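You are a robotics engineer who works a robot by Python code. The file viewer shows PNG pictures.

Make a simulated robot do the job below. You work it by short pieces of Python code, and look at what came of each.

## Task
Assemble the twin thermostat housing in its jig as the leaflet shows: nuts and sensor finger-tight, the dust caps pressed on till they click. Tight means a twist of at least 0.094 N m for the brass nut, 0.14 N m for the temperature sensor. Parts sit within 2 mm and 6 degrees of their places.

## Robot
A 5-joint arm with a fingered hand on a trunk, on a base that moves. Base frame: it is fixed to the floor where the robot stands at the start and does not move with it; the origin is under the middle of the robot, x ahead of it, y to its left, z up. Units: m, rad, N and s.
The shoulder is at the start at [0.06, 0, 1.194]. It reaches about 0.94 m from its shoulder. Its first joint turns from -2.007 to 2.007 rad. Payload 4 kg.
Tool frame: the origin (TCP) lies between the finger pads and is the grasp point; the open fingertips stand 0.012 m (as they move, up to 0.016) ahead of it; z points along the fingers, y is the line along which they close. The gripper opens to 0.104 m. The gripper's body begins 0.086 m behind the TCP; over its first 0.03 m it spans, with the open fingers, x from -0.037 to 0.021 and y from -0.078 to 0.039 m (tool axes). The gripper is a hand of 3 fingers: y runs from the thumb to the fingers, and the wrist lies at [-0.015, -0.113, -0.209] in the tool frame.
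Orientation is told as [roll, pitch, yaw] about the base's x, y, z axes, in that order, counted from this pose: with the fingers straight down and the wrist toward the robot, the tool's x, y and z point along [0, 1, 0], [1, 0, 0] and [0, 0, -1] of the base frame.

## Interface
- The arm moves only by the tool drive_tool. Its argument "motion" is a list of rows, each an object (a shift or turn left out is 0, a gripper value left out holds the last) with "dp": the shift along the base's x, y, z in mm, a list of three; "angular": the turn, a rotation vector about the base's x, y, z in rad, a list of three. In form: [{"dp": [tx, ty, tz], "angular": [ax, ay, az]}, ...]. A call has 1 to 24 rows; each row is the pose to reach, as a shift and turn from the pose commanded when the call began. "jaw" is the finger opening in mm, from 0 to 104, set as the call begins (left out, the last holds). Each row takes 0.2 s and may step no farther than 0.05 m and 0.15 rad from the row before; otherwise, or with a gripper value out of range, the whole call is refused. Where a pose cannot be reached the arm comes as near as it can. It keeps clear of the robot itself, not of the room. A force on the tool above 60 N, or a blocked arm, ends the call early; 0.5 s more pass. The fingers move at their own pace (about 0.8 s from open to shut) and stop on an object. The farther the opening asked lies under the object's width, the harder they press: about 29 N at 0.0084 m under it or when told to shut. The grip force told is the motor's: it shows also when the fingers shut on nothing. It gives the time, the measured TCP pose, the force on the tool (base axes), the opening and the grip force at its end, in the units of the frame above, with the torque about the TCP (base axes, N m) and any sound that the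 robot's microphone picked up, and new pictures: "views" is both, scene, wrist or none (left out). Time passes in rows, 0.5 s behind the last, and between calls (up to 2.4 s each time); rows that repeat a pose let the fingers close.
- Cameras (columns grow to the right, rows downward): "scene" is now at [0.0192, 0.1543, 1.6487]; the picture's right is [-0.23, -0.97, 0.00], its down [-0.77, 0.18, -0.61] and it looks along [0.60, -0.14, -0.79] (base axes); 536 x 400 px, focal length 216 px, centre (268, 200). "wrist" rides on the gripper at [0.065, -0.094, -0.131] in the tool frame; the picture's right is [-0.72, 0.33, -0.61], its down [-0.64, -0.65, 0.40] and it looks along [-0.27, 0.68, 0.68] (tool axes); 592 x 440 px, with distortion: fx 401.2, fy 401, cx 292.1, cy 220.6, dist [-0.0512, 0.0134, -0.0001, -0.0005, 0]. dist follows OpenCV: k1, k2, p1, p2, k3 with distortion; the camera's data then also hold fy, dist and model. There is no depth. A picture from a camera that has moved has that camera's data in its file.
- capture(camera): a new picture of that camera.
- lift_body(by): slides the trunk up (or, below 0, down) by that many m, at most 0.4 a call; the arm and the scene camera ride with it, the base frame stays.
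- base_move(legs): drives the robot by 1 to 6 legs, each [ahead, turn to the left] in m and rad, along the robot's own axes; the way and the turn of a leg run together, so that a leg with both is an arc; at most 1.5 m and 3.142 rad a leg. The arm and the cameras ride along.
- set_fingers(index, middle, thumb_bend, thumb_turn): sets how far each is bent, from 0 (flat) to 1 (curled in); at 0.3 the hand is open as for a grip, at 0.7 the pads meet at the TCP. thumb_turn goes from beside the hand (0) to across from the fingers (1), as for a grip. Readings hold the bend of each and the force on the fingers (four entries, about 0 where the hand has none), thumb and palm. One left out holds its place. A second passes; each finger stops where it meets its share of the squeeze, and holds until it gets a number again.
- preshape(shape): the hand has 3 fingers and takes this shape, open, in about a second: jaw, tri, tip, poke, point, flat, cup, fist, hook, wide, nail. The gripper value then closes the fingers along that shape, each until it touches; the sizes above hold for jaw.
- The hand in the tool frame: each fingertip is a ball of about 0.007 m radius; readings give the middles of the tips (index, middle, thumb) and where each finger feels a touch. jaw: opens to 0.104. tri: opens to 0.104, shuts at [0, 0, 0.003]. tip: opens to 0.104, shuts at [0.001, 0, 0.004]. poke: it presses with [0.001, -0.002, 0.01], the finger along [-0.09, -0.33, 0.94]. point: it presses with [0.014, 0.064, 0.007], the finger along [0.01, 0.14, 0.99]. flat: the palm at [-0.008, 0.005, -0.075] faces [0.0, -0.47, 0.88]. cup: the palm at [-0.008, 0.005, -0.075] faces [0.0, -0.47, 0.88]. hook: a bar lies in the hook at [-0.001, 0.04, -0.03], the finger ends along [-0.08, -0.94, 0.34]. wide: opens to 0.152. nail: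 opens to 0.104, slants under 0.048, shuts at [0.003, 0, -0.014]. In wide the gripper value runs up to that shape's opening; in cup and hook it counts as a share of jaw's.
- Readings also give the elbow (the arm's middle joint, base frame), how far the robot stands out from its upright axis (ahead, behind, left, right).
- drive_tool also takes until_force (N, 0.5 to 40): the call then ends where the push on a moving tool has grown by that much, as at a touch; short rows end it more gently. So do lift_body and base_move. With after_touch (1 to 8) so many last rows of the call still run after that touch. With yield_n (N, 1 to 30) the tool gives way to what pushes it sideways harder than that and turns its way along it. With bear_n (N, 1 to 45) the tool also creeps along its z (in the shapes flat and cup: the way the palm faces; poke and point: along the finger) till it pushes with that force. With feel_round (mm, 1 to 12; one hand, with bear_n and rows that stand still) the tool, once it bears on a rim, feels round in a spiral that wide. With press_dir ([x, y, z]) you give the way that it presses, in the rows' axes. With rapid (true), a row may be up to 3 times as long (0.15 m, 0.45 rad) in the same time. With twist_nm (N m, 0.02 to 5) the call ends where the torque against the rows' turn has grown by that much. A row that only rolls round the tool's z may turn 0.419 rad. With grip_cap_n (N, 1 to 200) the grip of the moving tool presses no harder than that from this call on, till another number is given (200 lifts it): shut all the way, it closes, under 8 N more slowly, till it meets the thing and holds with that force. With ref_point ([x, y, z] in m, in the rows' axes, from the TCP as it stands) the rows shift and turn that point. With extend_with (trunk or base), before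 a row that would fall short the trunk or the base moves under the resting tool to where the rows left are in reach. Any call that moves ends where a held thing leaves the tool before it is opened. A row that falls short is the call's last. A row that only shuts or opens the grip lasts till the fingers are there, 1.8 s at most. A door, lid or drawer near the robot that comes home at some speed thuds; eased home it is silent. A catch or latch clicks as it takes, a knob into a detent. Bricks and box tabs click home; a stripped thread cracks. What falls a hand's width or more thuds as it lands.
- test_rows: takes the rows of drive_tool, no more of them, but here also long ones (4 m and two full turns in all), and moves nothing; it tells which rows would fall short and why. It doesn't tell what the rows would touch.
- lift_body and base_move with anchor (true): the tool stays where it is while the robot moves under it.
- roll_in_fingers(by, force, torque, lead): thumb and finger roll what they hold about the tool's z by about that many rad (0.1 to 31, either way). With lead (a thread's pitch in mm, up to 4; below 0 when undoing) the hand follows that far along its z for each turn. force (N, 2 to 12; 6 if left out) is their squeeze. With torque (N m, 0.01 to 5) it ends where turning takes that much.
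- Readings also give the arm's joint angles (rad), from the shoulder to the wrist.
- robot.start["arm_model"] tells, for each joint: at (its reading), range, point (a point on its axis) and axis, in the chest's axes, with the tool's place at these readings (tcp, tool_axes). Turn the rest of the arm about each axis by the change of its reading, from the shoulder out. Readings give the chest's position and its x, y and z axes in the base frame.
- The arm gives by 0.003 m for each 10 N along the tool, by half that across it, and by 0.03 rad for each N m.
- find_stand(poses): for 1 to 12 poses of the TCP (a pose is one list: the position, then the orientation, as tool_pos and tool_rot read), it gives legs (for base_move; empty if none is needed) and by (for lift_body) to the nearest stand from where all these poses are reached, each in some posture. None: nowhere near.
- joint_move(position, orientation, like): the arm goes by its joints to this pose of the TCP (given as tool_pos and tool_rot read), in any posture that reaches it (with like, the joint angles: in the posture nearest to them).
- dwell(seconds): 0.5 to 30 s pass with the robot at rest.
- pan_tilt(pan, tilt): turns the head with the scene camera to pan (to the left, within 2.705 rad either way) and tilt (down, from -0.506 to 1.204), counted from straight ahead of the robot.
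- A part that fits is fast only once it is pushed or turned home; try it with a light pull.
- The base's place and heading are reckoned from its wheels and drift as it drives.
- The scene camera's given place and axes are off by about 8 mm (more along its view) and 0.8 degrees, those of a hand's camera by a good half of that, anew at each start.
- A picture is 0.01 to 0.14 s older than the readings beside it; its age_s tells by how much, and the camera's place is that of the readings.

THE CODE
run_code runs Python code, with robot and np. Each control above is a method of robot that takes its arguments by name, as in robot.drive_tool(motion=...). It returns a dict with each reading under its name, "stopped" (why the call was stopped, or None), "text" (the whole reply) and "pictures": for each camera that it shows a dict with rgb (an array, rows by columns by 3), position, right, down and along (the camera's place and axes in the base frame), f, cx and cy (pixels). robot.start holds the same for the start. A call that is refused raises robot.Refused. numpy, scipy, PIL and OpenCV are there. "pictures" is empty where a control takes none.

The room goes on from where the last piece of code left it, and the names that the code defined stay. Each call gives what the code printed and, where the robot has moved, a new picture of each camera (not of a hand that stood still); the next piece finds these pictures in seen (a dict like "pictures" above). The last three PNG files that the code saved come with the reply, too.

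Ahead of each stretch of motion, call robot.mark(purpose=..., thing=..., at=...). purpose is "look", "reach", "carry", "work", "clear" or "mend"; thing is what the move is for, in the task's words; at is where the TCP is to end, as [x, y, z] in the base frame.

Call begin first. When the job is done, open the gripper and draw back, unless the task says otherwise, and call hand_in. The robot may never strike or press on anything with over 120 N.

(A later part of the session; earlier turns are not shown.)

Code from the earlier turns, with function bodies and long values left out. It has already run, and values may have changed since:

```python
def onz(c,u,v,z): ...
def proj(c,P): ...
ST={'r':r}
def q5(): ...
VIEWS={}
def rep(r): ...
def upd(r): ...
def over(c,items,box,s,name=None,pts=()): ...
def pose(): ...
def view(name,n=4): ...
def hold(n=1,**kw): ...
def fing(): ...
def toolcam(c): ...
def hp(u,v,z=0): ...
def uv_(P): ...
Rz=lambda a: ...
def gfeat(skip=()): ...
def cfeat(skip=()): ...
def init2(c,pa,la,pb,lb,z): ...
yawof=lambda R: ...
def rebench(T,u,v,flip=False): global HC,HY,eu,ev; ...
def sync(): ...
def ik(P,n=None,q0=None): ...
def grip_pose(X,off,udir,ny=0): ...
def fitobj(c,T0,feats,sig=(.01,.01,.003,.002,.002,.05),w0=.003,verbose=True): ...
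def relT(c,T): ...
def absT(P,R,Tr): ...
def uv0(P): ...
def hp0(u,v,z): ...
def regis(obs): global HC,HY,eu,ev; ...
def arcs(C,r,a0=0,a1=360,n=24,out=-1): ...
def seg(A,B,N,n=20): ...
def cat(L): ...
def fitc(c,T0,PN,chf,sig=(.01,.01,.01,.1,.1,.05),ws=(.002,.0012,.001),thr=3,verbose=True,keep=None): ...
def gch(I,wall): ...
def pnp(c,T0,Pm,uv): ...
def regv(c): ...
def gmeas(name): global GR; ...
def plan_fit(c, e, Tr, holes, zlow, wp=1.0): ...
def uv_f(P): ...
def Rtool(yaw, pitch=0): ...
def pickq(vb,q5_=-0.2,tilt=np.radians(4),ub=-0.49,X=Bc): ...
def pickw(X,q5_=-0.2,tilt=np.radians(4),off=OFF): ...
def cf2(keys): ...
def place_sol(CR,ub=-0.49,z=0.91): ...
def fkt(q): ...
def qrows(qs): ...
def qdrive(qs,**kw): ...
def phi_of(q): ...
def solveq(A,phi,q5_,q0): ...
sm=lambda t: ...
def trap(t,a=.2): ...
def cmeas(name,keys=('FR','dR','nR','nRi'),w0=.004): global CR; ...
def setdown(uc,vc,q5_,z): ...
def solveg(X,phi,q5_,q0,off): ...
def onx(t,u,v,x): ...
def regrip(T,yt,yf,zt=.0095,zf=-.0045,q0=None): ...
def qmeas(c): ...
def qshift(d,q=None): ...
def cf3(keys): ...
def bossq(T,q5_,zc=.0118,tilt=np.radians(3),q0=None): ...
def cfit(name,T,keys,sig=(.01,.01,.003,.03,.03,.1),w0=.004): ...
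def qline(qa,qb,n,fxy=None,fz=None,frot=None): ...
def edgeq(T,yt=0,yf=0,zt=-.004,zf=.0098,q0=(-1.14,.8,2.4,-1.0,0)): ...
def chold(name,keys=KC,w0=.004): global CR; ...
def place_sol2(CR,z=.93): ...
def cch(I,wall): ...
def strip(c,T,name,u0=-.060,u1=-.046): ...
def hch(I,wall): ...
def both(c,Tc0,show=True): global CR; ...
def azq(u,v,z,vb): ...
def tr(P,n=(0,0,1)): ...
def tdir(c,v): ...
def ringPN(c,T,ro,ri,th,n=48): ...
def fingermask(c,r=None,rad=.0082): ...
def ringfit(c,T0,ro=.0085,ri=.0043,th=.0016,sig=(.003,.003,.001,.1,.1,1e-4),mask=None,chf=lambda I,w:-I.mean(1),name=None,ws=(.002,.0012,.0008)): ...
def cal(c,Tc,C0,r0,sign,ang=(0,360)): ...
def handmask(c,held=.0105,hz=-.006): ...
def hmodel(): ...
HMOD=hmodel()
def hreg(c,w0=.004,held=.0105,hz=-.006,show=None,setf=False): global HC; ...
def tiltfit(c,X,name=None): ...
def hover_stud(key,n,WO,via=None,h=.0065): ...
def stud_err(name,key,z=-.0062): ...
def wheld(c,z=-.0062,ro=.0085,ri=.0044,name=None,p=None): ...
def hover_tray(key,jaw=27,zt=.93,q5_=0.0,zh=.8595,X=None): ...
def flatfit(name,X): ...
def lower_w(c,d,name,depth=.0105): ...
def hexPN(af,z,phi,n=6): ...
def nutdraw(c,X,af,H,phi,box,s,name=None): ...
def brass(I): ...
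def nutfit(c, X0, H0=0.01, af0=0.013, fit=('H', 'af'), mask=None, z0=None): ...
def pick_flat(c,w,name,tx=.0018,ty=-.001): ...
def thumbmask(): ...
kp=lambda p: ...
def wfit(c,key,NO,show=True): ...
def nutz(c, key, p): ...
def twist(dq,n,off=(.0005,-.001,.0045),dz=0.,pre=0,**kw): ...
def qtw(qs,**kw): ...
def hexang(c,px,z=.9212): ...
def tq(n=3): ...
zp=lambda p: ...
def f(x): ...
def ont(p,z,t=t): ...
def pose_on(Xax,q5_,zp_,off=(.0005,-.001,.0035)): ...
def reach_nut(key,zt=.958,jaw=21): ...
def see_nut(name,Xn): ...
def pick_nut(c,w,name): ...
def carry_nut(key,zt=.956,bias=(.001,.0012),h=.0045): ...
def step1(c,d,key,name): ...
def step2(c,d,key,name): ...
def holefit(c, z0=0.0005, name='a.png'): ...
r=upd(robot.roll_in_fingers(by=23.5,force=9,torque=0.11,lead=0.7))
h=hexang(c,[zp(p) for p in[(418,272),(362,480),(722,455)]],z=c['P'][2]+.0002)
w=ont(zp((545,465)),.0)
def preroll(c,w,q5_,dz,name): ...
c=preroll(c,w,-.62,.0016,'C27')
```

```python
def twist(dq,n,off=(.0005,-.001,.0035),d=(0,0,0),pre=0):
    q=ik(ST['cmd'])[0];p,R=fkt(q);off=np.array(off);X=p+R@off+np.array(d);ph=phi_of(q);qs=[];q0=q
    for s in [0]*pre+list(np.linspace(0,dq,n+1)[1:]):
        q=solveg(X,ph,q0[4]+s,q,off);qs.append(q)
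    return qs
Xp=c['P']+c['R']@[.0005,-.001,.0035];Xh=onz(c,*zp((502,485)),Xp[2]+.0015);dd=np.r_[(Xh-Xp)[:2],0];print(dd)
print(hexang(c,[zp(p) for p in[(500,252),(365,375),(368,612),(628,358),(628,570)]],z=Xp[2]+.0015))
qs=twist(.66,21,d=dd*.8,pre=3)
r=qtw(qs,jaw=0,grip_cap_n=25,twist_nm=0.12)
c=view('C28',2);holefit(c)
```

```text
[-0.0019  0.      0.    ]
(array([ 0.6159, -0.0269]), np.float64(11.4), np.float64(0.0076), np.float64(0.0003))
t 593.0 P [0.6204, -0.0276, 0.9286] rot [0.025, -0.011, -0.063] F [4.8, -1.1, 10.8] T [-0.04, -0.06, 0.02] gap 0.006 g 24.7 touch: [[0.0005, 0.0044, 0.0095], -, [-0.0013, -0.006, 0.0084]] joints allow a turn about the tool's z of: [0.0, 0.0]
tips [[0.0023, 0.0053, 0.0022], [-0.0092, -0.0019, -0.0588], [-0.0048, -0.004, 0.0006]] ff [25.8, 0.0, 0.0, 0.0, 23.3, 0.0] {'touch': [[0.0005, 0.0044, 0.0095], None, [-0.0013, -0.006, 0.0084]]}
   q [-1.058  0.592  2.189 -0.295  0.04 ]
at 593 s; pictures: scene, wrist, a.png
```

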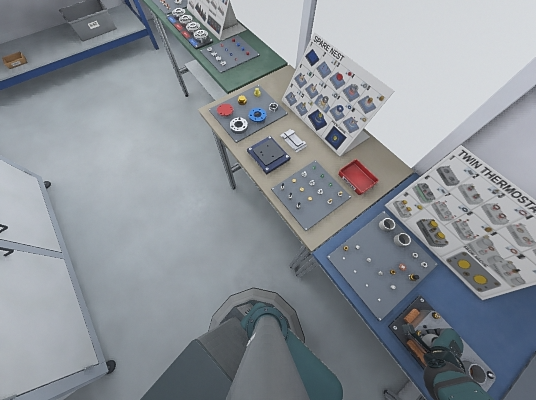

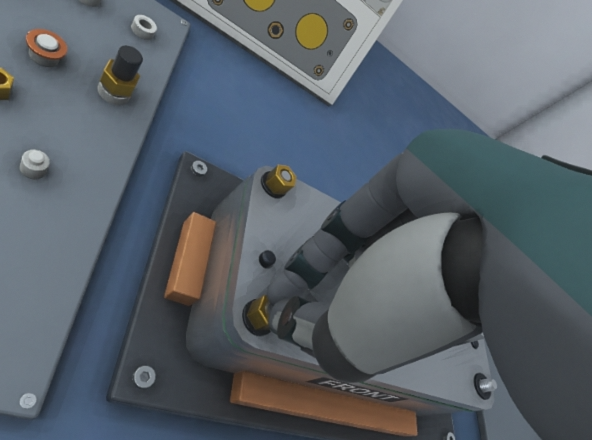

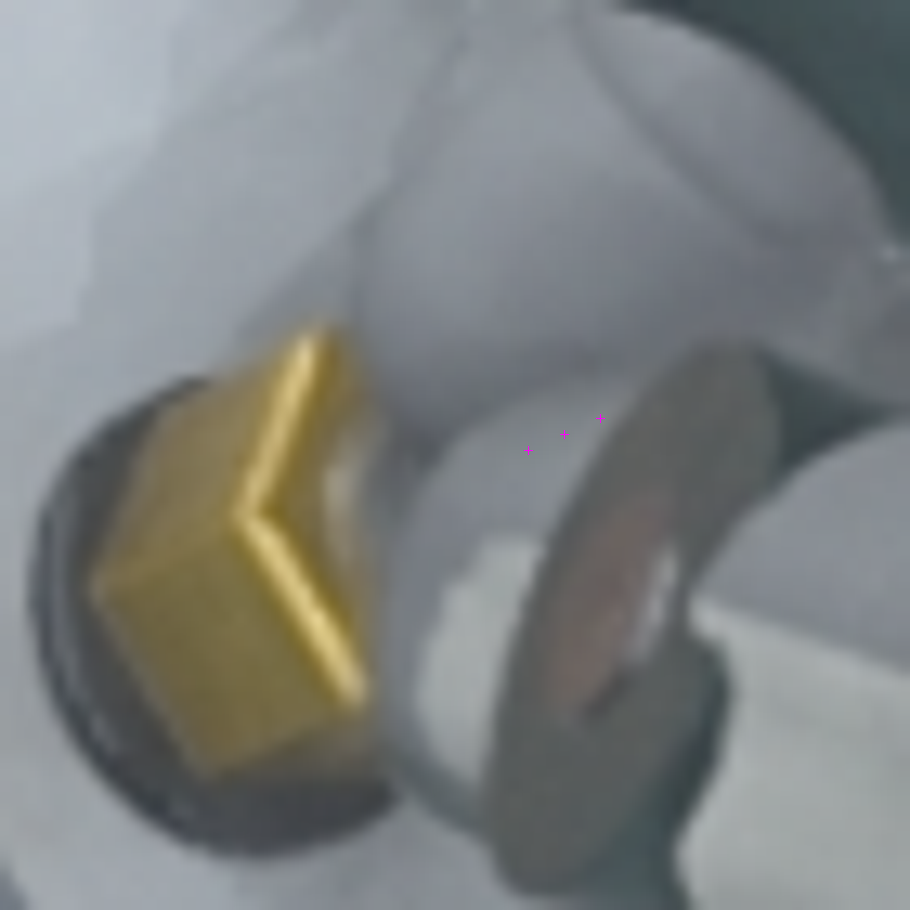

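```python
p_,R_=fkt(qs[-1]);ST['cmd']=p_;ST['n']=R_.T@[0,0,-1.];print(p_,pose()[0])
print(hexang(c,[zp(p) for p in[(322,328),(238,515),(360,705)]],z=.9225))
PV=np.array([.0005,-.001,.003])
def qon(X,q5_,tilt): return pickw(np.array(X),q5_=q5_,tilt=np.radians(tilt),off=PV)[2]
Xax=np.array([.6166,-.0268,.9196])
for q5_ in(-.55,-.3,0):
    q=qon(Xax,q5_,-6);p,R=fkt(q);print(q.round(3),p,'yaw',np.degrees(np.arctan2(R[1,1],R[0,1])).round(1),'idx',(p+R@[.0005,.011,.004]).round(4),'thumb',(p+R@[0,-.012,.002]).round(4),'tn',uv_(p+R@[.0036,-.016,.0122]),uv_(p+R@[.0036,-.0216,.0122]),uv_(p+R@[-.0036,-.016,.0122]))
print(HMOD[0][:,0].min(),HMOD[0][:,1].max())
```

```text
[ 0.6158 -0.0282  0.9243] [ 0.6194 -0.0283  0.9296]
(array([ 0.6172, -0.0278]), np.float64(59.6), np.float64(0.0075), np.float64(0.0003))
[-1.107  0.638  2.285 -0.62  -0.55 ] [ 0.6169 -0.0259  0.9226] yaw 25.8 idx [ 0.6276 -0.0219  0.9199] thumb [ 0.6067 -0.0317  0.9196] tn [-0.0536  0.0857  0.9084] [-0.0591  0.0847  0.9078] [-0.0527  0.0792  0.9112]
[-1.087  0.623  2.252 -0.508 -0.3  ] [ 0.6172 -0.0265  0.9227] yaw 13.6 idx [ 0.6283 -0.0242  0.9199] thumb [ 0.6059 -0.0297  0.9195] tn [-0.0539  0.0905  0.9084] [-0.0595  0.0907  0.9079] [-0.0543  0.0835  0.9099]
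[-1.063  0.622  2.244 -0.474  0.   ] [ 0.6173 -0.0273  0.9227] yaw -1.5 idx [ 0.6286 -0.0271  0.9199] thumb [ 0.6055 -0.027   0.9194] tn [-0.0525  0.096   0.9089] [-0.0578  0.0976  0.9083] [-0.0546  0.0891  0.9089]
-0.053 0.102
at 593 s; pictures: none, as the robot has not moved
```

```python
robot.mark(purpose='mend',thing='brass nut',at=[.6169,-.0262,.9232])
Xax=np.array([.6166,-.0270,.9201])
qa=ik(ST['cmd'])[0];qm=qshift([0,0,.003],qa);qb=qon(Xax,-.42,-1.5)
qs=[qm,qm]+qline(qm,qb,5,fz=lambda s:s*s)
r=qdrive(qs,jaw=20);fing()
def pview(name):
    c=view(name);print(c['P'])
    g=dict(c);g['rgb']=255*np.clip(c['rgb']/200,0,1)**.7
    X=c['P']+c['R']@PV
    over(g,[],(240,270,310,340),13,'a.png',pts=proj(c,[X,X+[0,0,.002]]));return c
c=pview('C29')
```

```text
t 595.3 P [0.6172, -0.0256, 0.9218] rot [-0.275, -0.026, 0.341] F [-0.1, -0.4, -1.1] T [-0.01, 0.0, 0.03] gap 0.0192 g 0.1 joints allow a turn about the tool's z of: [0.0, 0.0]
   q [-1.096  0.611  2.218 -0.405 -0.422] want [-1.096  0.613  2.218 -0.407 -0.42 ]
tips [[0.0001, 0.0163, 0.0045], [-0.0077, -0.0032, -0.0479], [-0.0001, -0.0188, 0.0023]] ff [0.1, 0.0, 0.0, 0.0, 0.0, 0.0] {}
[ 0.6178 -0.026   0.9232]
at 595 s; pictures: scene, wrist, a.png
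```

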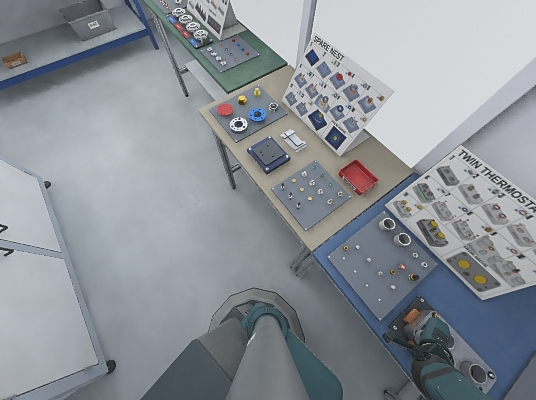

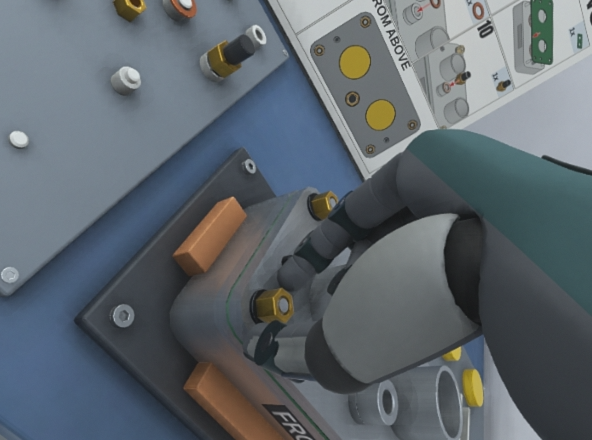

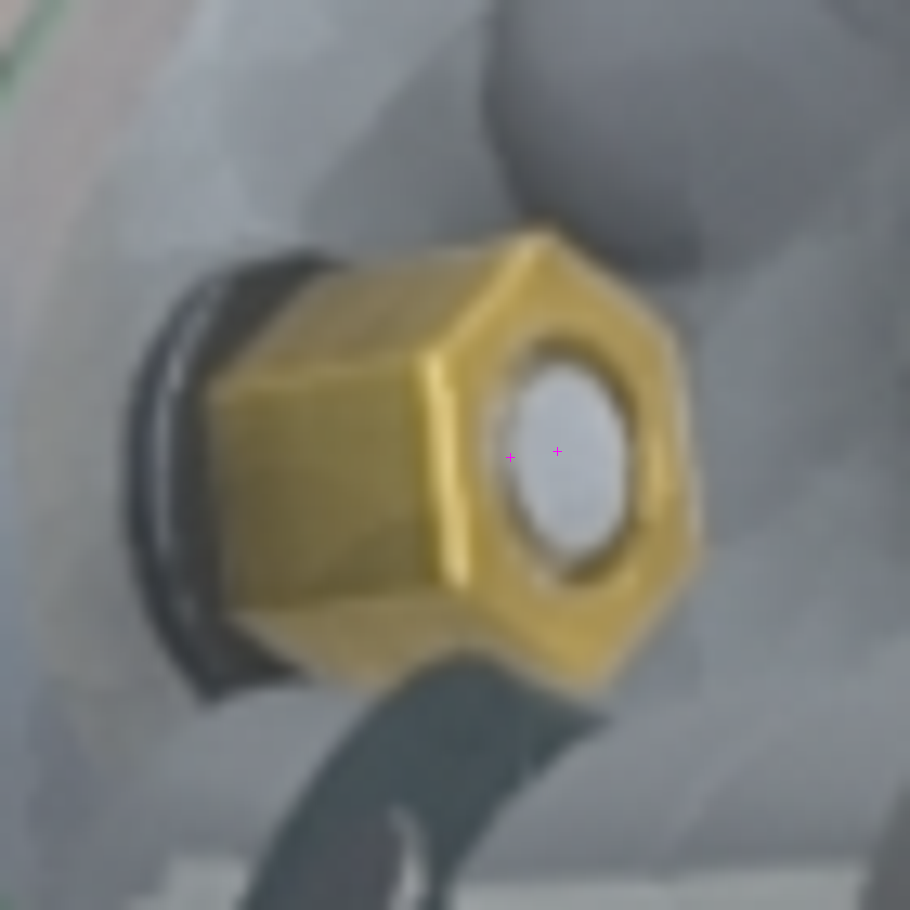

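```python
def twist2(q5e,tilt,d=(0,0,0),pre=3,step=.032):
    q=ik(ST['cmd'])[0];p,R=fkt(q);X=p+R@PV+np.array(d);n=min(24-pre,int(np.ceil((q5e-q[4])/step)))
    return [qon(X,s,tilt) for s in [q[4]]*pre+list(np.linspace(q[4],q5e,n+1)[1:])]
def qtw(qs,**kw):
    r=upd(robot.drive_tool(motion=qrows(qs),**kw));rep(r);fing()
    if r['stopped']: sync()
    else: p_,R_=fkt(qs[-1]);ST['cmd']=p_;ST['n']=R_.T@[0,0,-1.]
    print('   q',q5());return r
print(hexang(c,[zp(p) for p in[(542,225),(420,357),(448,590),(678,335),(703,555)]],z=.9222))
robot.mark(purpose='work',thing='brass nut',at=ST['cmd'].tolist())
r=qtw(twist2(.12,-1.5,d=(-.0003,0,-.0005)),jaw=0,grip_cap_n=22,twist_nm=0.115)
c=view('C30',2);holefit(c)
```

```text
(array([ 0.6172, -0.0271]), np.float64(1.6), np.float64(0.0078), np.float64(0.0003))
t 601.7 P [0.6183, -0.0282, 0.9216] rot [0.073, -0.026, -0.127] F [-0.8, -3.8, -0.4] T [-0.01, -0.06, 0.13] gap 0.0079 g 22.0 touch: [[-0.0005, 0.0073, 0.004], -, [0.0022, -0.0064, 0.0024]] joints allow a turn about the tool's z of: [0.0, 0.0]
tips [[0.0007, 0.0111, 0.0037], [-0.0094, -0.0016, -0.0589], [0.0007, -0.0107, 0.0022]] ff [21.1, 0.0, 0.0, 0.1, 21.4, 0.0] {'touch': [[-0.0005, 0.0073, 0.004], None, [0.0022, -0.0064, 0.0024]]}
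   q [-1.054  0.611  2.208 -0.353  0.117]
at 602 s; pictures: scene, wrist, a.png
```

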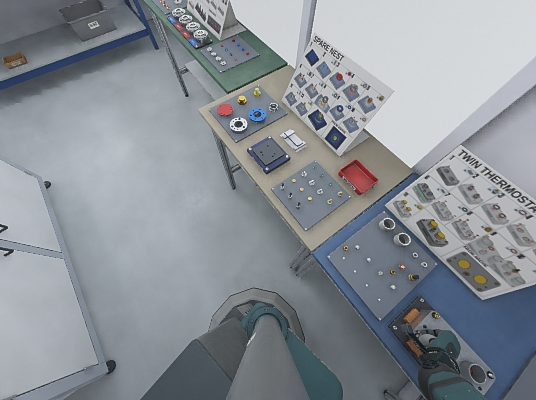

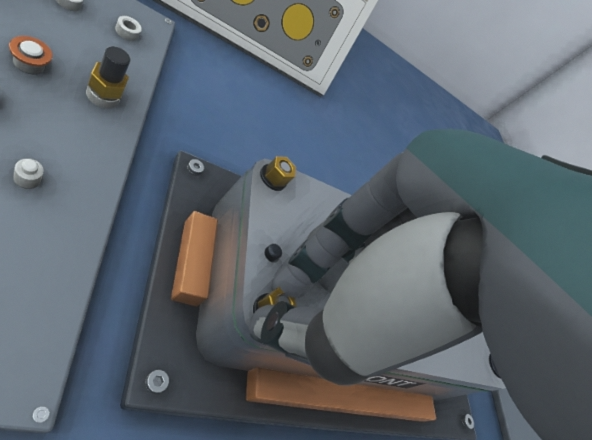

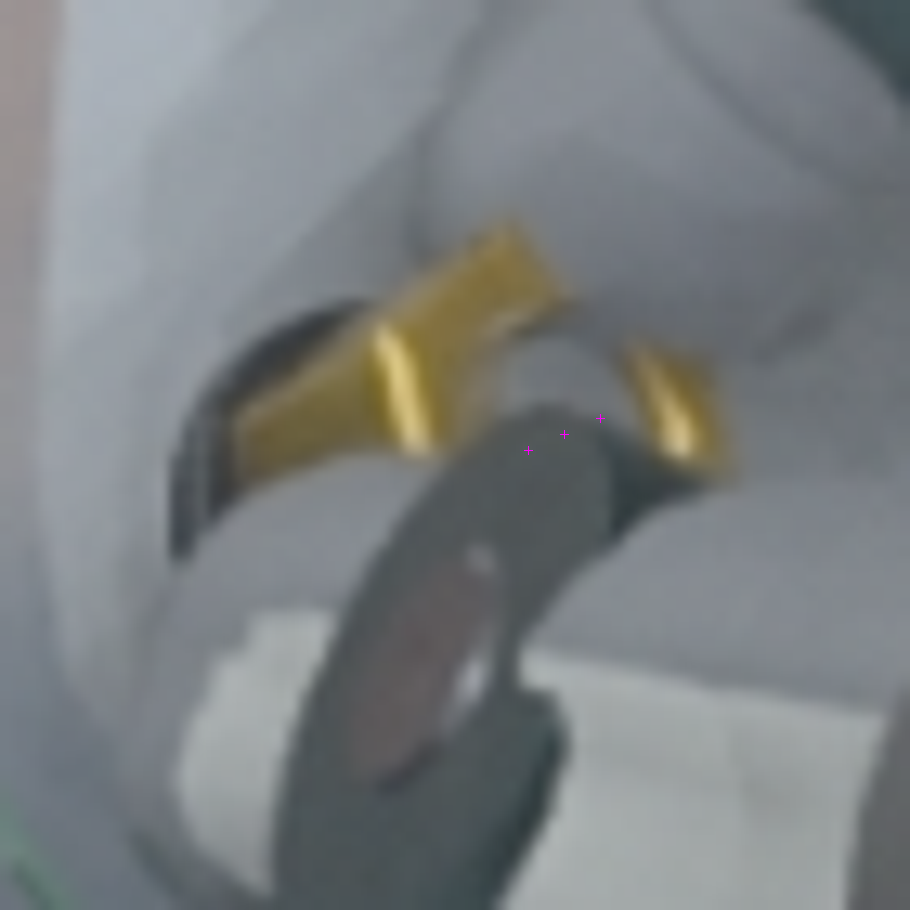

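```python
print(hexang(c,[zp(p) for p in[(510,222),(372,332),(738,475),(705,352)]],z=.9222))
tq(3);fing()
```

```text
(array([ 0.6173, -0.0274]), np.float64(33.6), np.float64(0.0071), np.float64(0.0012))
torques [[0.0, -0.02, 0.07], [-0.04, -0.02, 0.11], [-0.02, 0.0, 0.06]] mean [-0.02  -0.013  0.08 ] ['mean force: [-0.37, -3.0, 0.42]']
tips [[0.0007, 0.0111, 0.0037], [-0.0094, -0.0016, -0.0589], [0.0007, -0.0107, 0.0022]] ff [20.4, 0.1, 0.1, 0.0, 20.2, 0.1] {'touch': [[0.0005, 0.0064, 0.004], None, [0.0028, -0.0061, 0.0021]]}
at 604 s; pictures: scene, wrist
```

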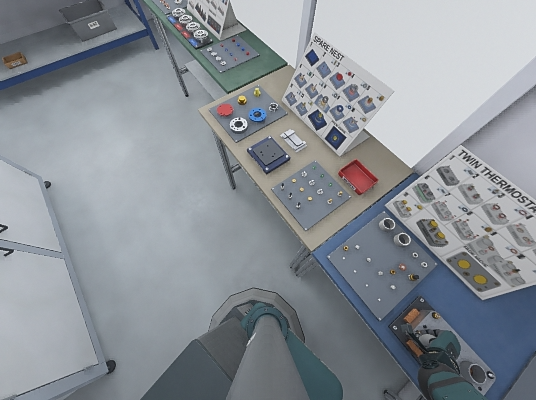

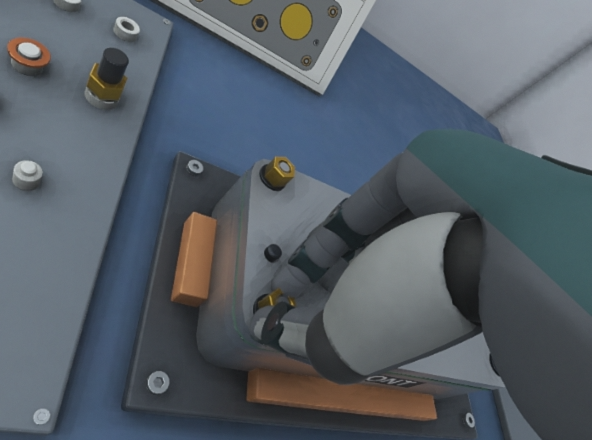

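```python
t=toolcam(c)
print(onx(t,308,263,.002).round(4),onx(t,342,222,.004).round(4),onx(toolcam(VIEWS['C25']),338,283,-.009).round(4))
FP={'idx':(np.array([[.001,.011,.004],[.002,.017,-.011],[.004,.030,-.030],[.006,.036,-.06]]),.0085),'mid':(np.array([[-.009,-.002,-.059],[-.01,.012,-.04],[-.012,.033,-.045]]),.0085),'thb':(np.array([[0,-.012,.002],[0,-.028,-.016],[.002,-.045,-.045]]),.0105)}
def clr(q):
    p,R=fkt(q);o={}
    for k,(P,r_) in FP.items():
        Q=np.concatenate([np.linspace(a,b,8) for a,b in zip(P,P[1:])])@R.T+p;best=9
        for v in(.046,-.046):
            C=hp(0,v,0);dr=np.maximum(np.linalg.norm(Q[:,:2]-C[:2],axis=1)-.022,0);dz=np.maximum(Q[:,2]-.942,0);best=min(best,(np.hypot(dr,dz)-r_).min())
        o[k]=round(best*1000,1)
    return o
q=ik(ST['cmd'])[0];p,R=fkt(q);X=p+R@PV
for s in(.12,.3,.4,.5,.6): print(s,clr(qon(X,s,-1.5)),clr(qon(X,s,-4)))
```

```text
[ 0.002   0.0167 -0.0101] [ 0.004   0.031  -0.0285] [-0.009   0.0096 -0.0208]
0.12 {'idx': np.float64(6.6), 'mid': np.float64(14.9), 'thb': np.float64(35.5)} {'idx': np.float64(7.8), 'mid': np.float64(16.4), 'thb': np.float64(35.5)}
0.3 {'idx': np.float64(2.8), 'mid': np.float64(13.3), 'thb': np.float64(36.1)} {'idx': np.float64(4.3), 'mid': np.float64(14.8), 'thb': np.float64(36.1)}
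0.4 {'idx': np.float64(1.8), 'mid': np.float64(12.8), 'thb': np.float64(36.3)} {'idx': np.float64(3.3), 'mid': np.float64(14.3), 'thb': np.float64(36.3)}
0.5 {'idx': np.float64(1.5), 'mid': np.float64(12.9), 'thb': np.float64(36.4)} {'idx': np.float64(3.1), 'mid': np.float64(14.6), 'thb': np.float64(36.5)}
0.6 {'idx': np.float64(2.1), 'mid': np.float64(14.4), 'thb': np.float64(36.5)} {'idx': np.float64(3.8), 'mid': np.float64(16.3), 'thb': np.float64(36.6)}
at 604 s; pictures: none, as the robot has not moved
```

```python
qs=[qon(X,s,tl) for s,tl in zip(np.linspace(q[4],.52,13)[1:],np.linspace(-1.5,-3.5,13)[1:])]
r=qtw(qs,twist_nm=0.055)
c=view('C31',2);holefit(c)
```

```text
t 608.4 P [0.618, -0.0281, 0.9215] rot [0.356, -0.06, -0.467] F [-0.3, -0.3, 0.0] T [0.0, -0.07, 0.09] gap 0.0049 g 22.1 touch: [[-0.0009, 0.0068, 0.0054], -, [-0.0005, -0.0063, 0.0015]] joints allow a turn about the tool's z of: [0.0, 0.0]
tips [[0.0017, 0.0068, 0.0028], [-0.0094, -0.0016, -0.0589], [-0.0014, -0.0078, 0.0014]] ff [19.6, 0.0, 0.1, 0.1, 19.0, 0.0] {'touch': [[-0.0009, 0.0068, 0.0054], None, [-0.0005, -0.0063, 0.0015]]}
   q [-1.031  0.641  2.286 -0.565  0.517]
at 609 s; pictures: scene, wrist, a.png
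```

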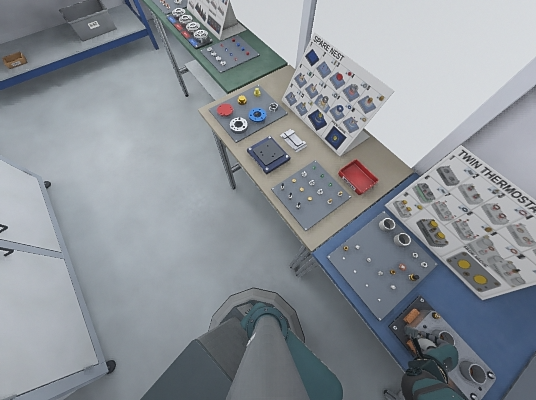

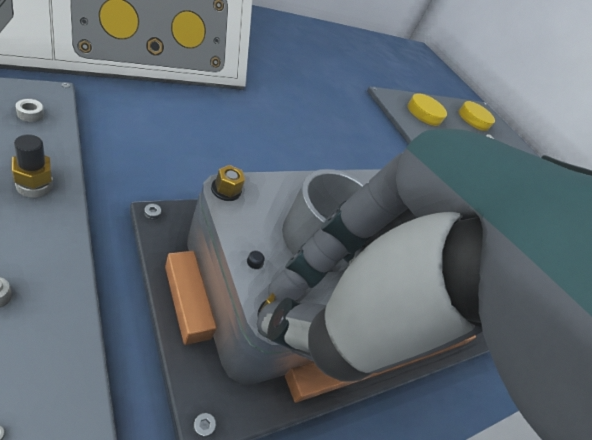

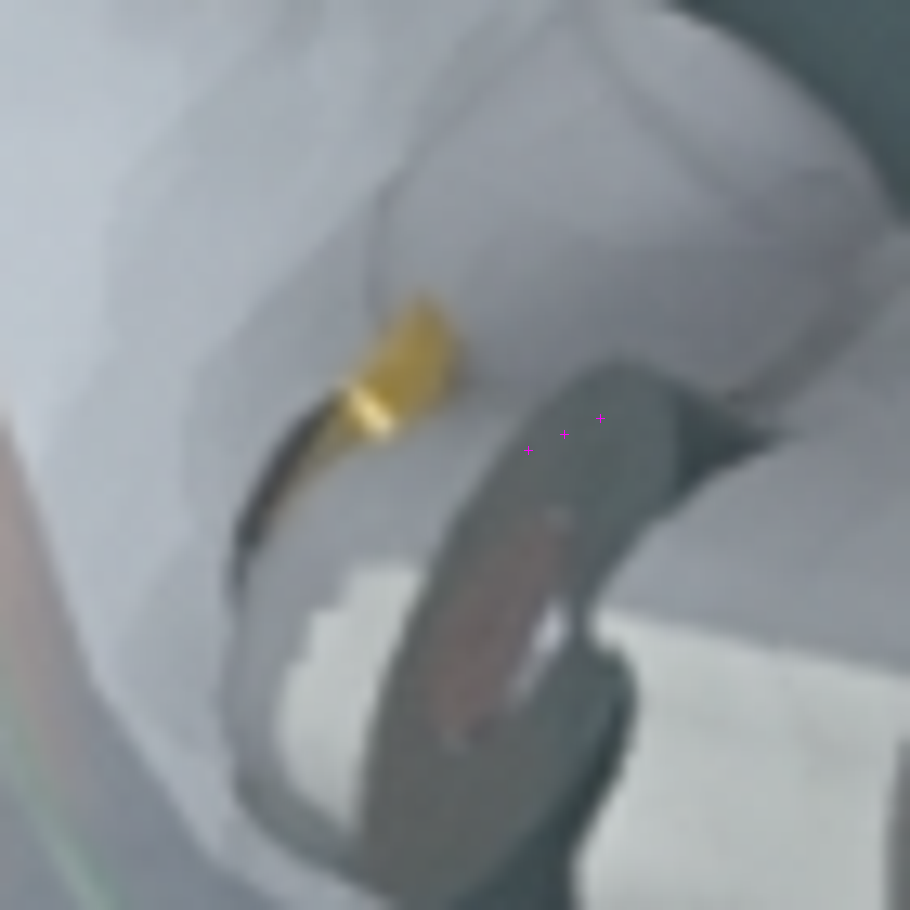

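```python
P_=np.array([onz(c,*zp(p),.9222) for p in[(425,290),(343,392)]]);e=P_[0]-P_[1];print('edge dir',np.degrees(np.arctan2(e[1],e[0]))%60,np.linalg.norm(e))
tq(2);fing()
```

```text
edge dir 21.993005542347667 0.005194191755913807
torques [[0.01, -0.06, 0.06], [-0.02, -0.04, 0.04]] mean [-0.005 -0.05   0.05 ] ['mean force: [0.2, 0.17, -0.41]']
tips [[0.0006, 0.0074, 0.0031], [-0.0094, -0.0016, -0.0589], [-0.0012, -0.007, 0.0013]] ff [20.2, 0.0, 0.0, 0.0, 20.2, 0.0] {'touch': [[0.0008, 0.0066, 0.0048], None, [-0.0002, -0.0057, 0.0021]]}
at 610 s; pictures: scene, wrist
```

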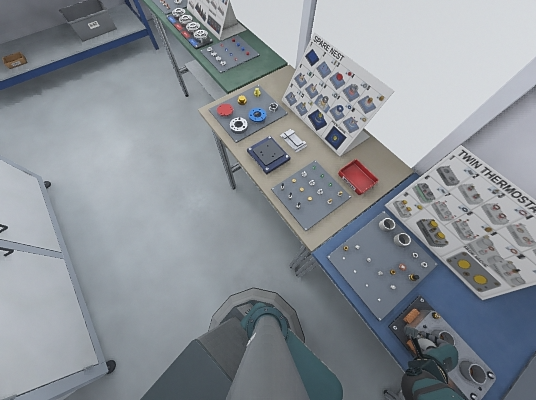

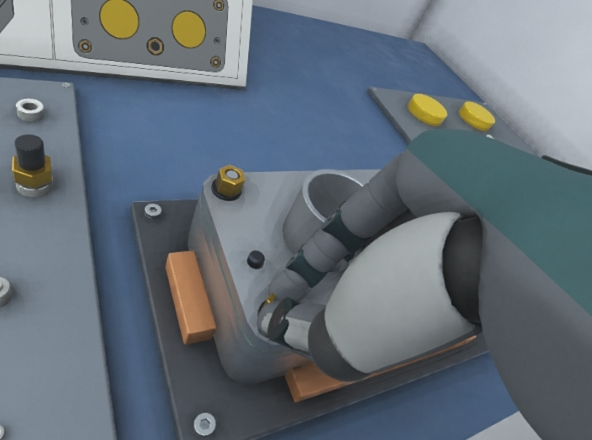

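```python
qa=ik(ST['cmd'])[0];qb=qon(np.r_[X[:2],.9203],0,0)
r=qdrive([qa,qa]+qline(qa,qb,5),jaw=20);fing()
c=pview('C32')
```

```text
t 612.7 P [0.6167, -0.0271, 0.9235] rot [0.001, 0.001, -0.029] F [-1.1, 0.4, -0.1] T [0.0, 0.02, 0.0] gap 0.0207 g 0.1 joints allow a turn about the tool's z of: [0.0, 0.0]
   q [-1.063  0.602  2.183 -0.29   0.002] want [-1.063  0.605  2.184 -0.294  0.   ]
tips [[0.0001, 0.0165, 0.0038], [-0.0091, -0.0049, -0.047], [-0.0002, -0.0183, 0.003]] ff [0.0, 0.0, 0.1, 0.1, 0.0, 0.0] {}
[ 0.618  -0.0273  0.9246]
at 613 s; pictures: scene, wrist, a.png
```

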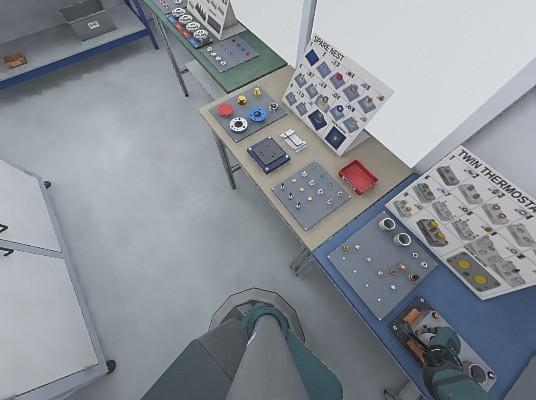

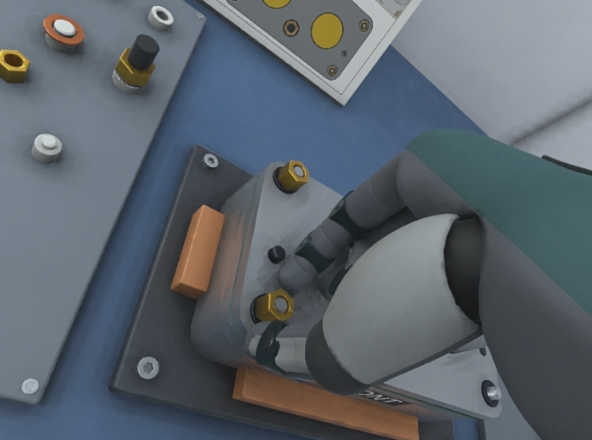

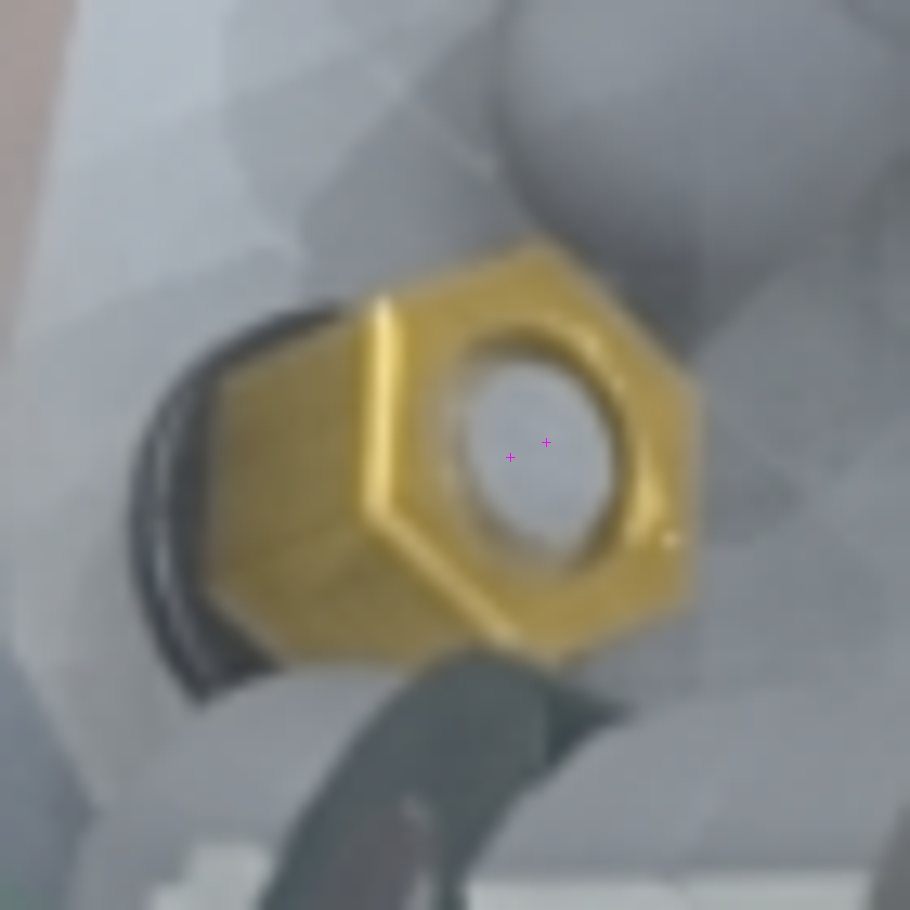

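```python
print(hexang(c,[zp(p) for p in[(542,238),(375,298),(368,515),(705,395),(692,595)]],z=.9225))
r=upd(robot.roll_in_fingers(by=2.5,force=12));rep(r);fing()
c=pview('C33')
```

```text
(array([ 0.6173, -0.0272]), np.float64(21.8), np.float64(0.0076), np.float64(0.0004))
t 620.7 P [0.6169, -0.0272, 0.9233] rot [-0.001, 0.002, -0.029] F [0.1, -0.2, 0.2] T [0.02, -0.02, 0.01] gap 0.02 g 0.0 mean force: [-0.59, -0.97, 0.14] fingers rolled: 0.855 strokes: 2 stopped: it turns too hard, or the strokes slip, at about 0.20 N m
tips [[0.0003, 0.0157, 0.0038], [-0.0097, -0.0026, -0.0514], [0.0001, -0.0164, 0.0039]] ff [0.0, 0.0, 0.0, 0.0, 0.0, 0.0] {}
[ 0.6178 -0.0274  0.9241]
at 622 s; pictures: scene, wrist, a.png
```

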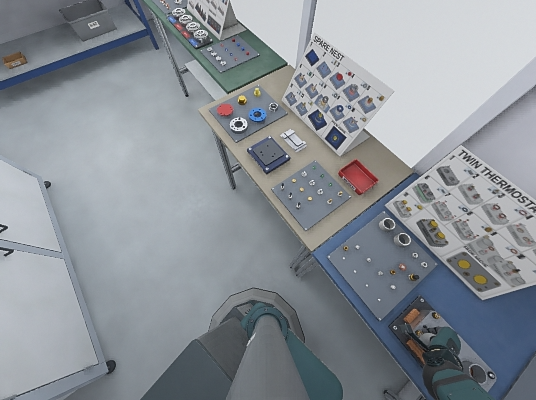

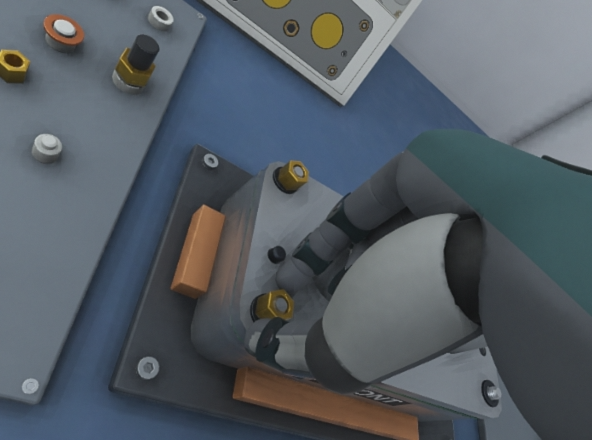

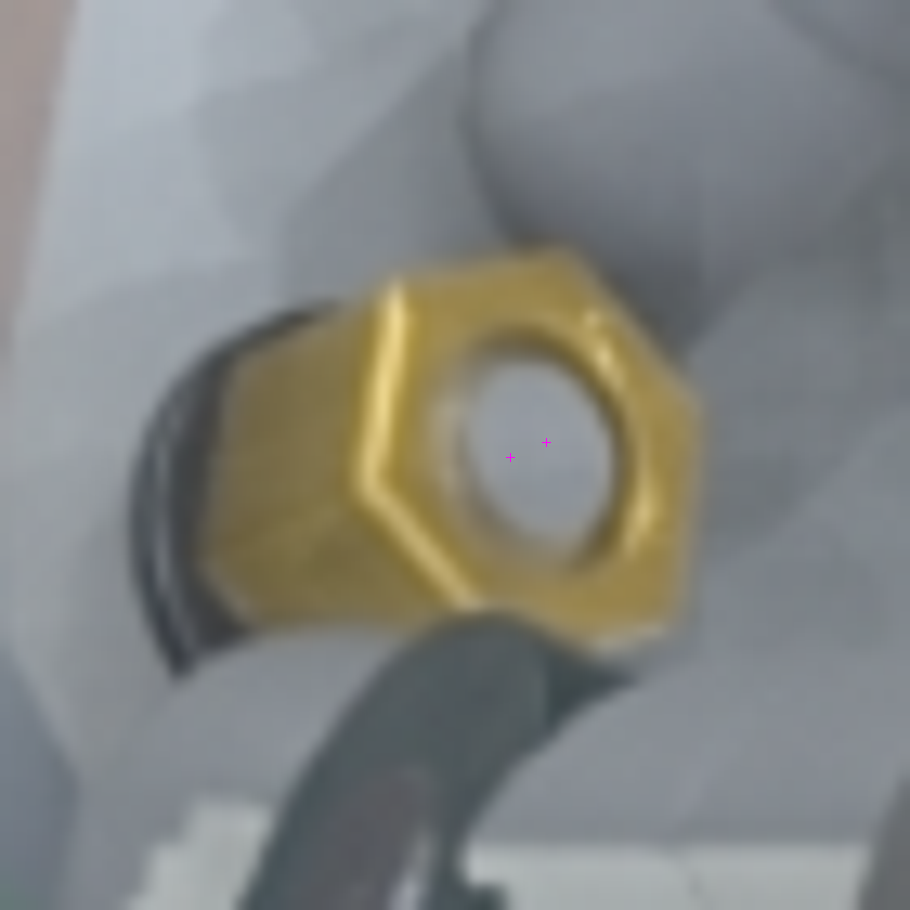

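```python
h=hexang(c,[zp(p) for p in[(570,245),(388,285),(360,485),(708,410),(680,625)]],z=.9225);print(h)
qa=ik(ST['cmd'])[0];qb=qon(np.r_[.6168,-.0273,.9203],-.7,-1.5);R=fkt(qb)[1];print(np.degrees(np.arctan2(R[1,1],R[0,1])))
r=qdrive(qline(qa,qb,6));fing()
c=pview('C34')
```

```text
(array([ 0.6168, -0.027 ]), np.float64(14.9), np.float64(0.0076), np.float64(0.0004))
32.537002258428934
t 623.4 P [0.6155, -0.0258, 0.922] rot [-0.482, -0.026, 0.568] F [-0.3, -0.5, -0.4] T [0.01, 0.03, 0.02] gap 0.0166 g 0.0 joints allow a turn about the tool's z of: [0.0, 0.0]
   q [-1.119  0.621  2.279 -0.567 -0.698] want [-1.117  0.624  2.279 -0.57  -0.7  ]
tips [[-0.0002, 0.0162, 0.0048], [-0.0085, -0.0045, -0.0469], [0.0, -0.0166, 0.0031]] ff [0.0, 0.0, 0.0, 0.1, 0.1, 0.1] {}
[ 0.6161 -0.0255  0.924 ]
at 623 s; pictures: scene, wrist, a.png
```

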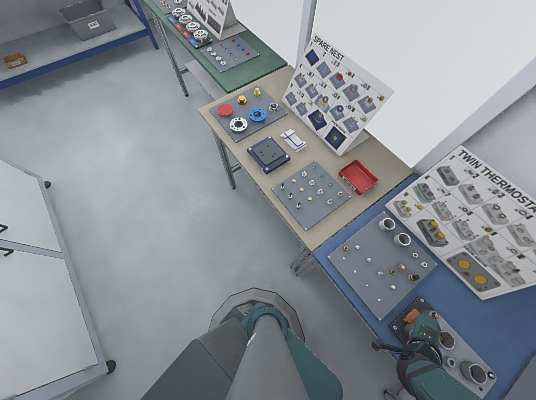

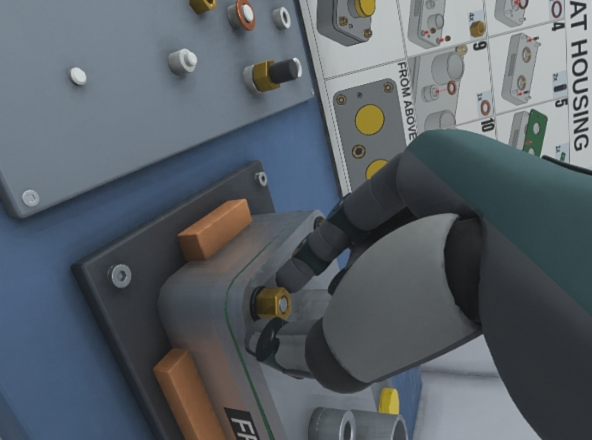

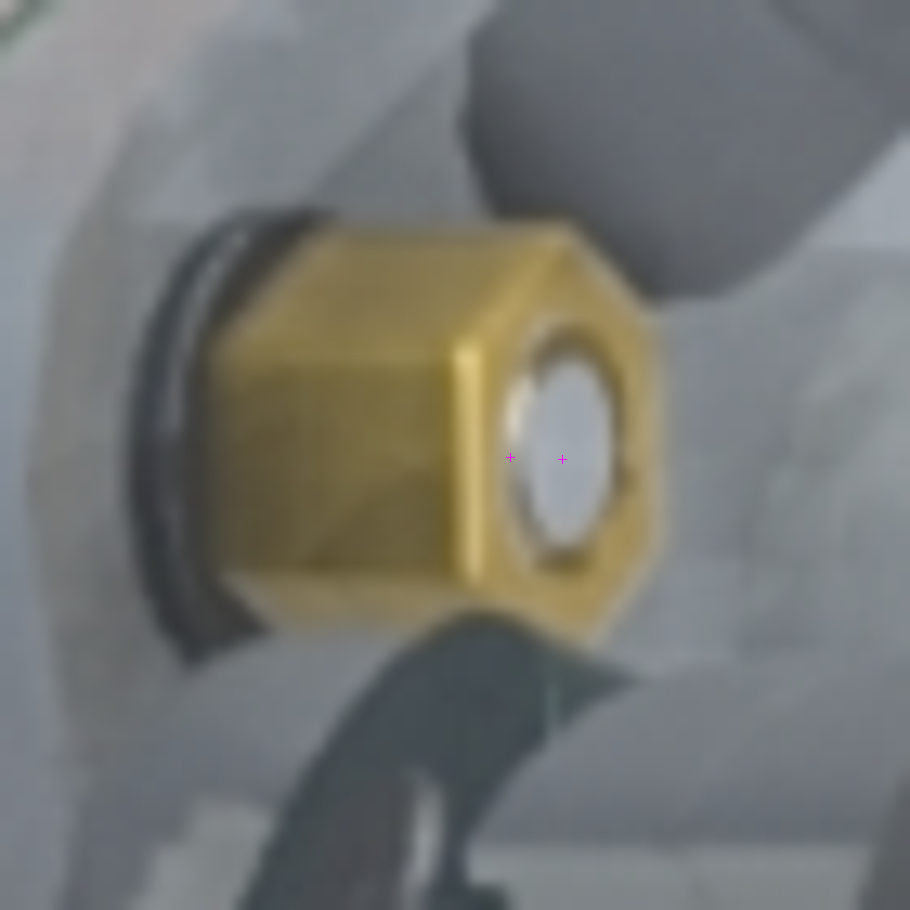

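```python
print(hexang(c,[zp(p) for p in[(565,222),(455,342),(460,580),(660,320),(662,530)]],z=.9228))
r=qtw(twist2(-.1,-1.5,d=(0,.0003,-.0008)),jaw=0,grip_cap_n=24,twist_nm=0.12)
tq(2)
c=view('C35',2);holefit(c)
```

```text
(array([ 0.6164, -0.0265]), np.float64(15.6), np.float64(0.0077), np.float64(0.0005))
t 628.9 P [0.6213, -0.0228, 0.9244] rot [-0.062, -0.032, 0.063] F [11.2, 18.9, 0.5] T [0.05, -0.07, 0.03] gap 0.0016 g 24.4 touch: [[0.001, 0.0022, 0.0035], -, -] joints allow a turn about the tool's z of: [0.0, 0.0]
tips [[0.0016, 0.0038, 0.0028], [-0.0074, -0.0023, -0.0591], [0.0081, 0.0032, -0.0015]] ff [34.9, 0.1, 0.1, 0.0, 0.0, 0.1] {'touch': [[0.001, 0.0022, 0.0035], None, None]}
   q [-1.075  0.606  2.192 -0.339 -0.096]
torques [[0.05, -0.04, 0.01], [0.07, -0.04, 0.03]] mean [ 0.06 -0.04  0.02] ['mean force: [10.87, 18.54, 0.34]']
at 630 s; pictures: scene, wrist, a.png
```

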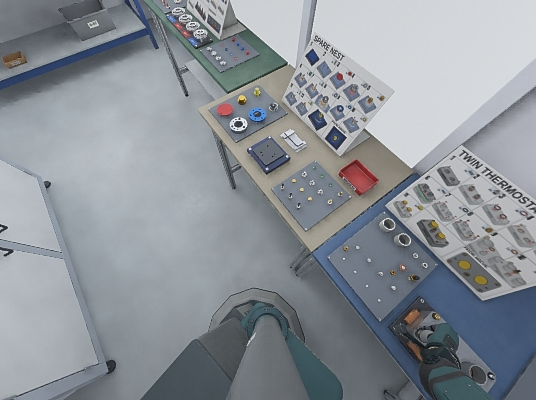

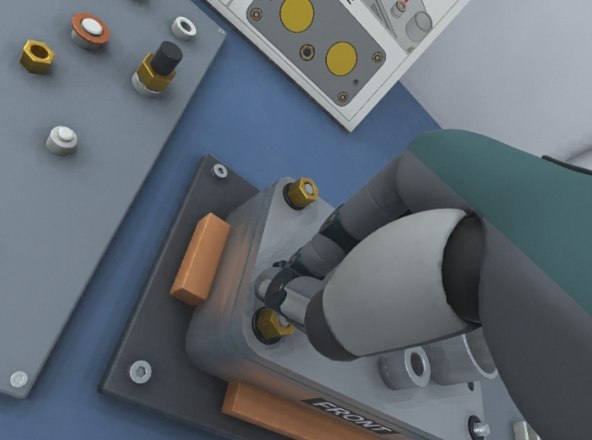

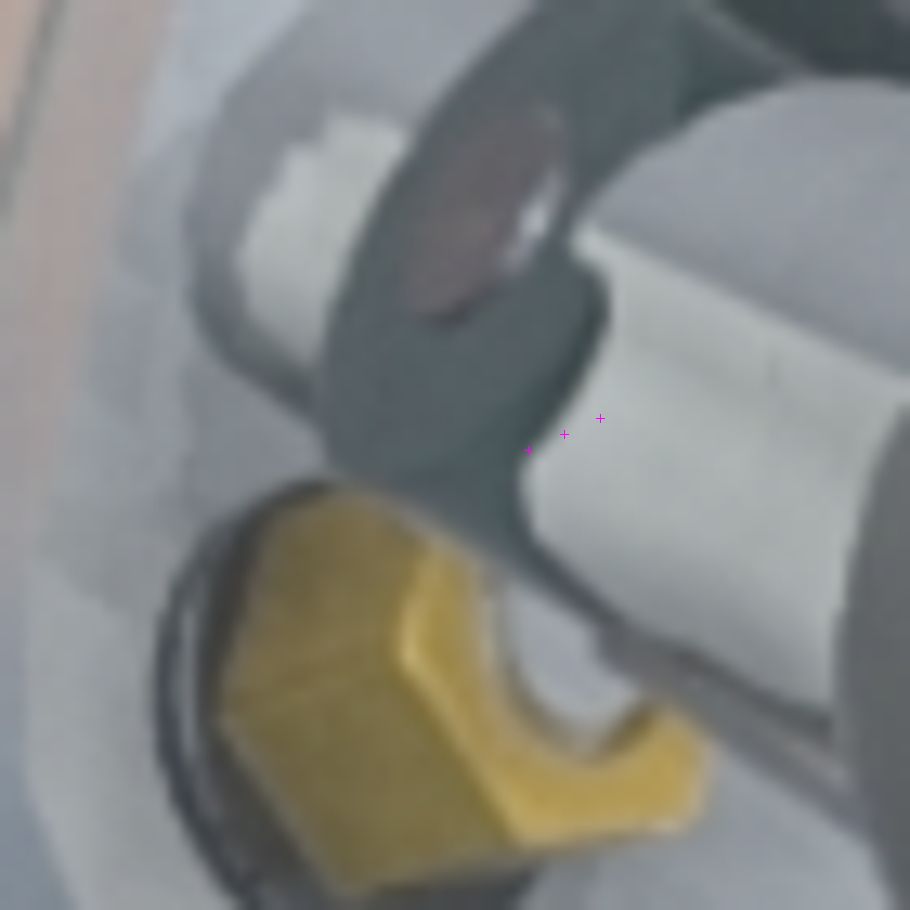

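```python
robot.mark(purpose='mend',thing='brass nut',at=ST['cmd'].tolist())
r=hold(3,jaw=20,quiet=True);rep(r);fing()
c=pview('C36')
```

```text
t 632.7 P [0.6249, -0.0235, 0.926] rot [-0.056, -0.035, 0.064] F [-0.8, -0.1, -0.3] T [0.0, 0.02, 0.02] gap 0.0208 g 0.1 mean force: [0.93, 1.59, 0.84] touch: [-, -, [-0.0026, -0.0125, 0.005]] joints allow a turn about the tool's z of: [0.0, 0.0]
tips [[-0.0005, 0.0165, 0.0042], [-0.0077, -0.0035, -0.047], [-0.0014, -0.0201, 0.003]] ff [0.0, 0.0, 0.0, 0.0, 0.8, 0.1] {'touch': [None, None, [-0.0026, -0.0125, 0.005]]}
[ 0.6242 -0.0234  0.9264]
at 633 s; pictures: scene, wrist, a.png
```

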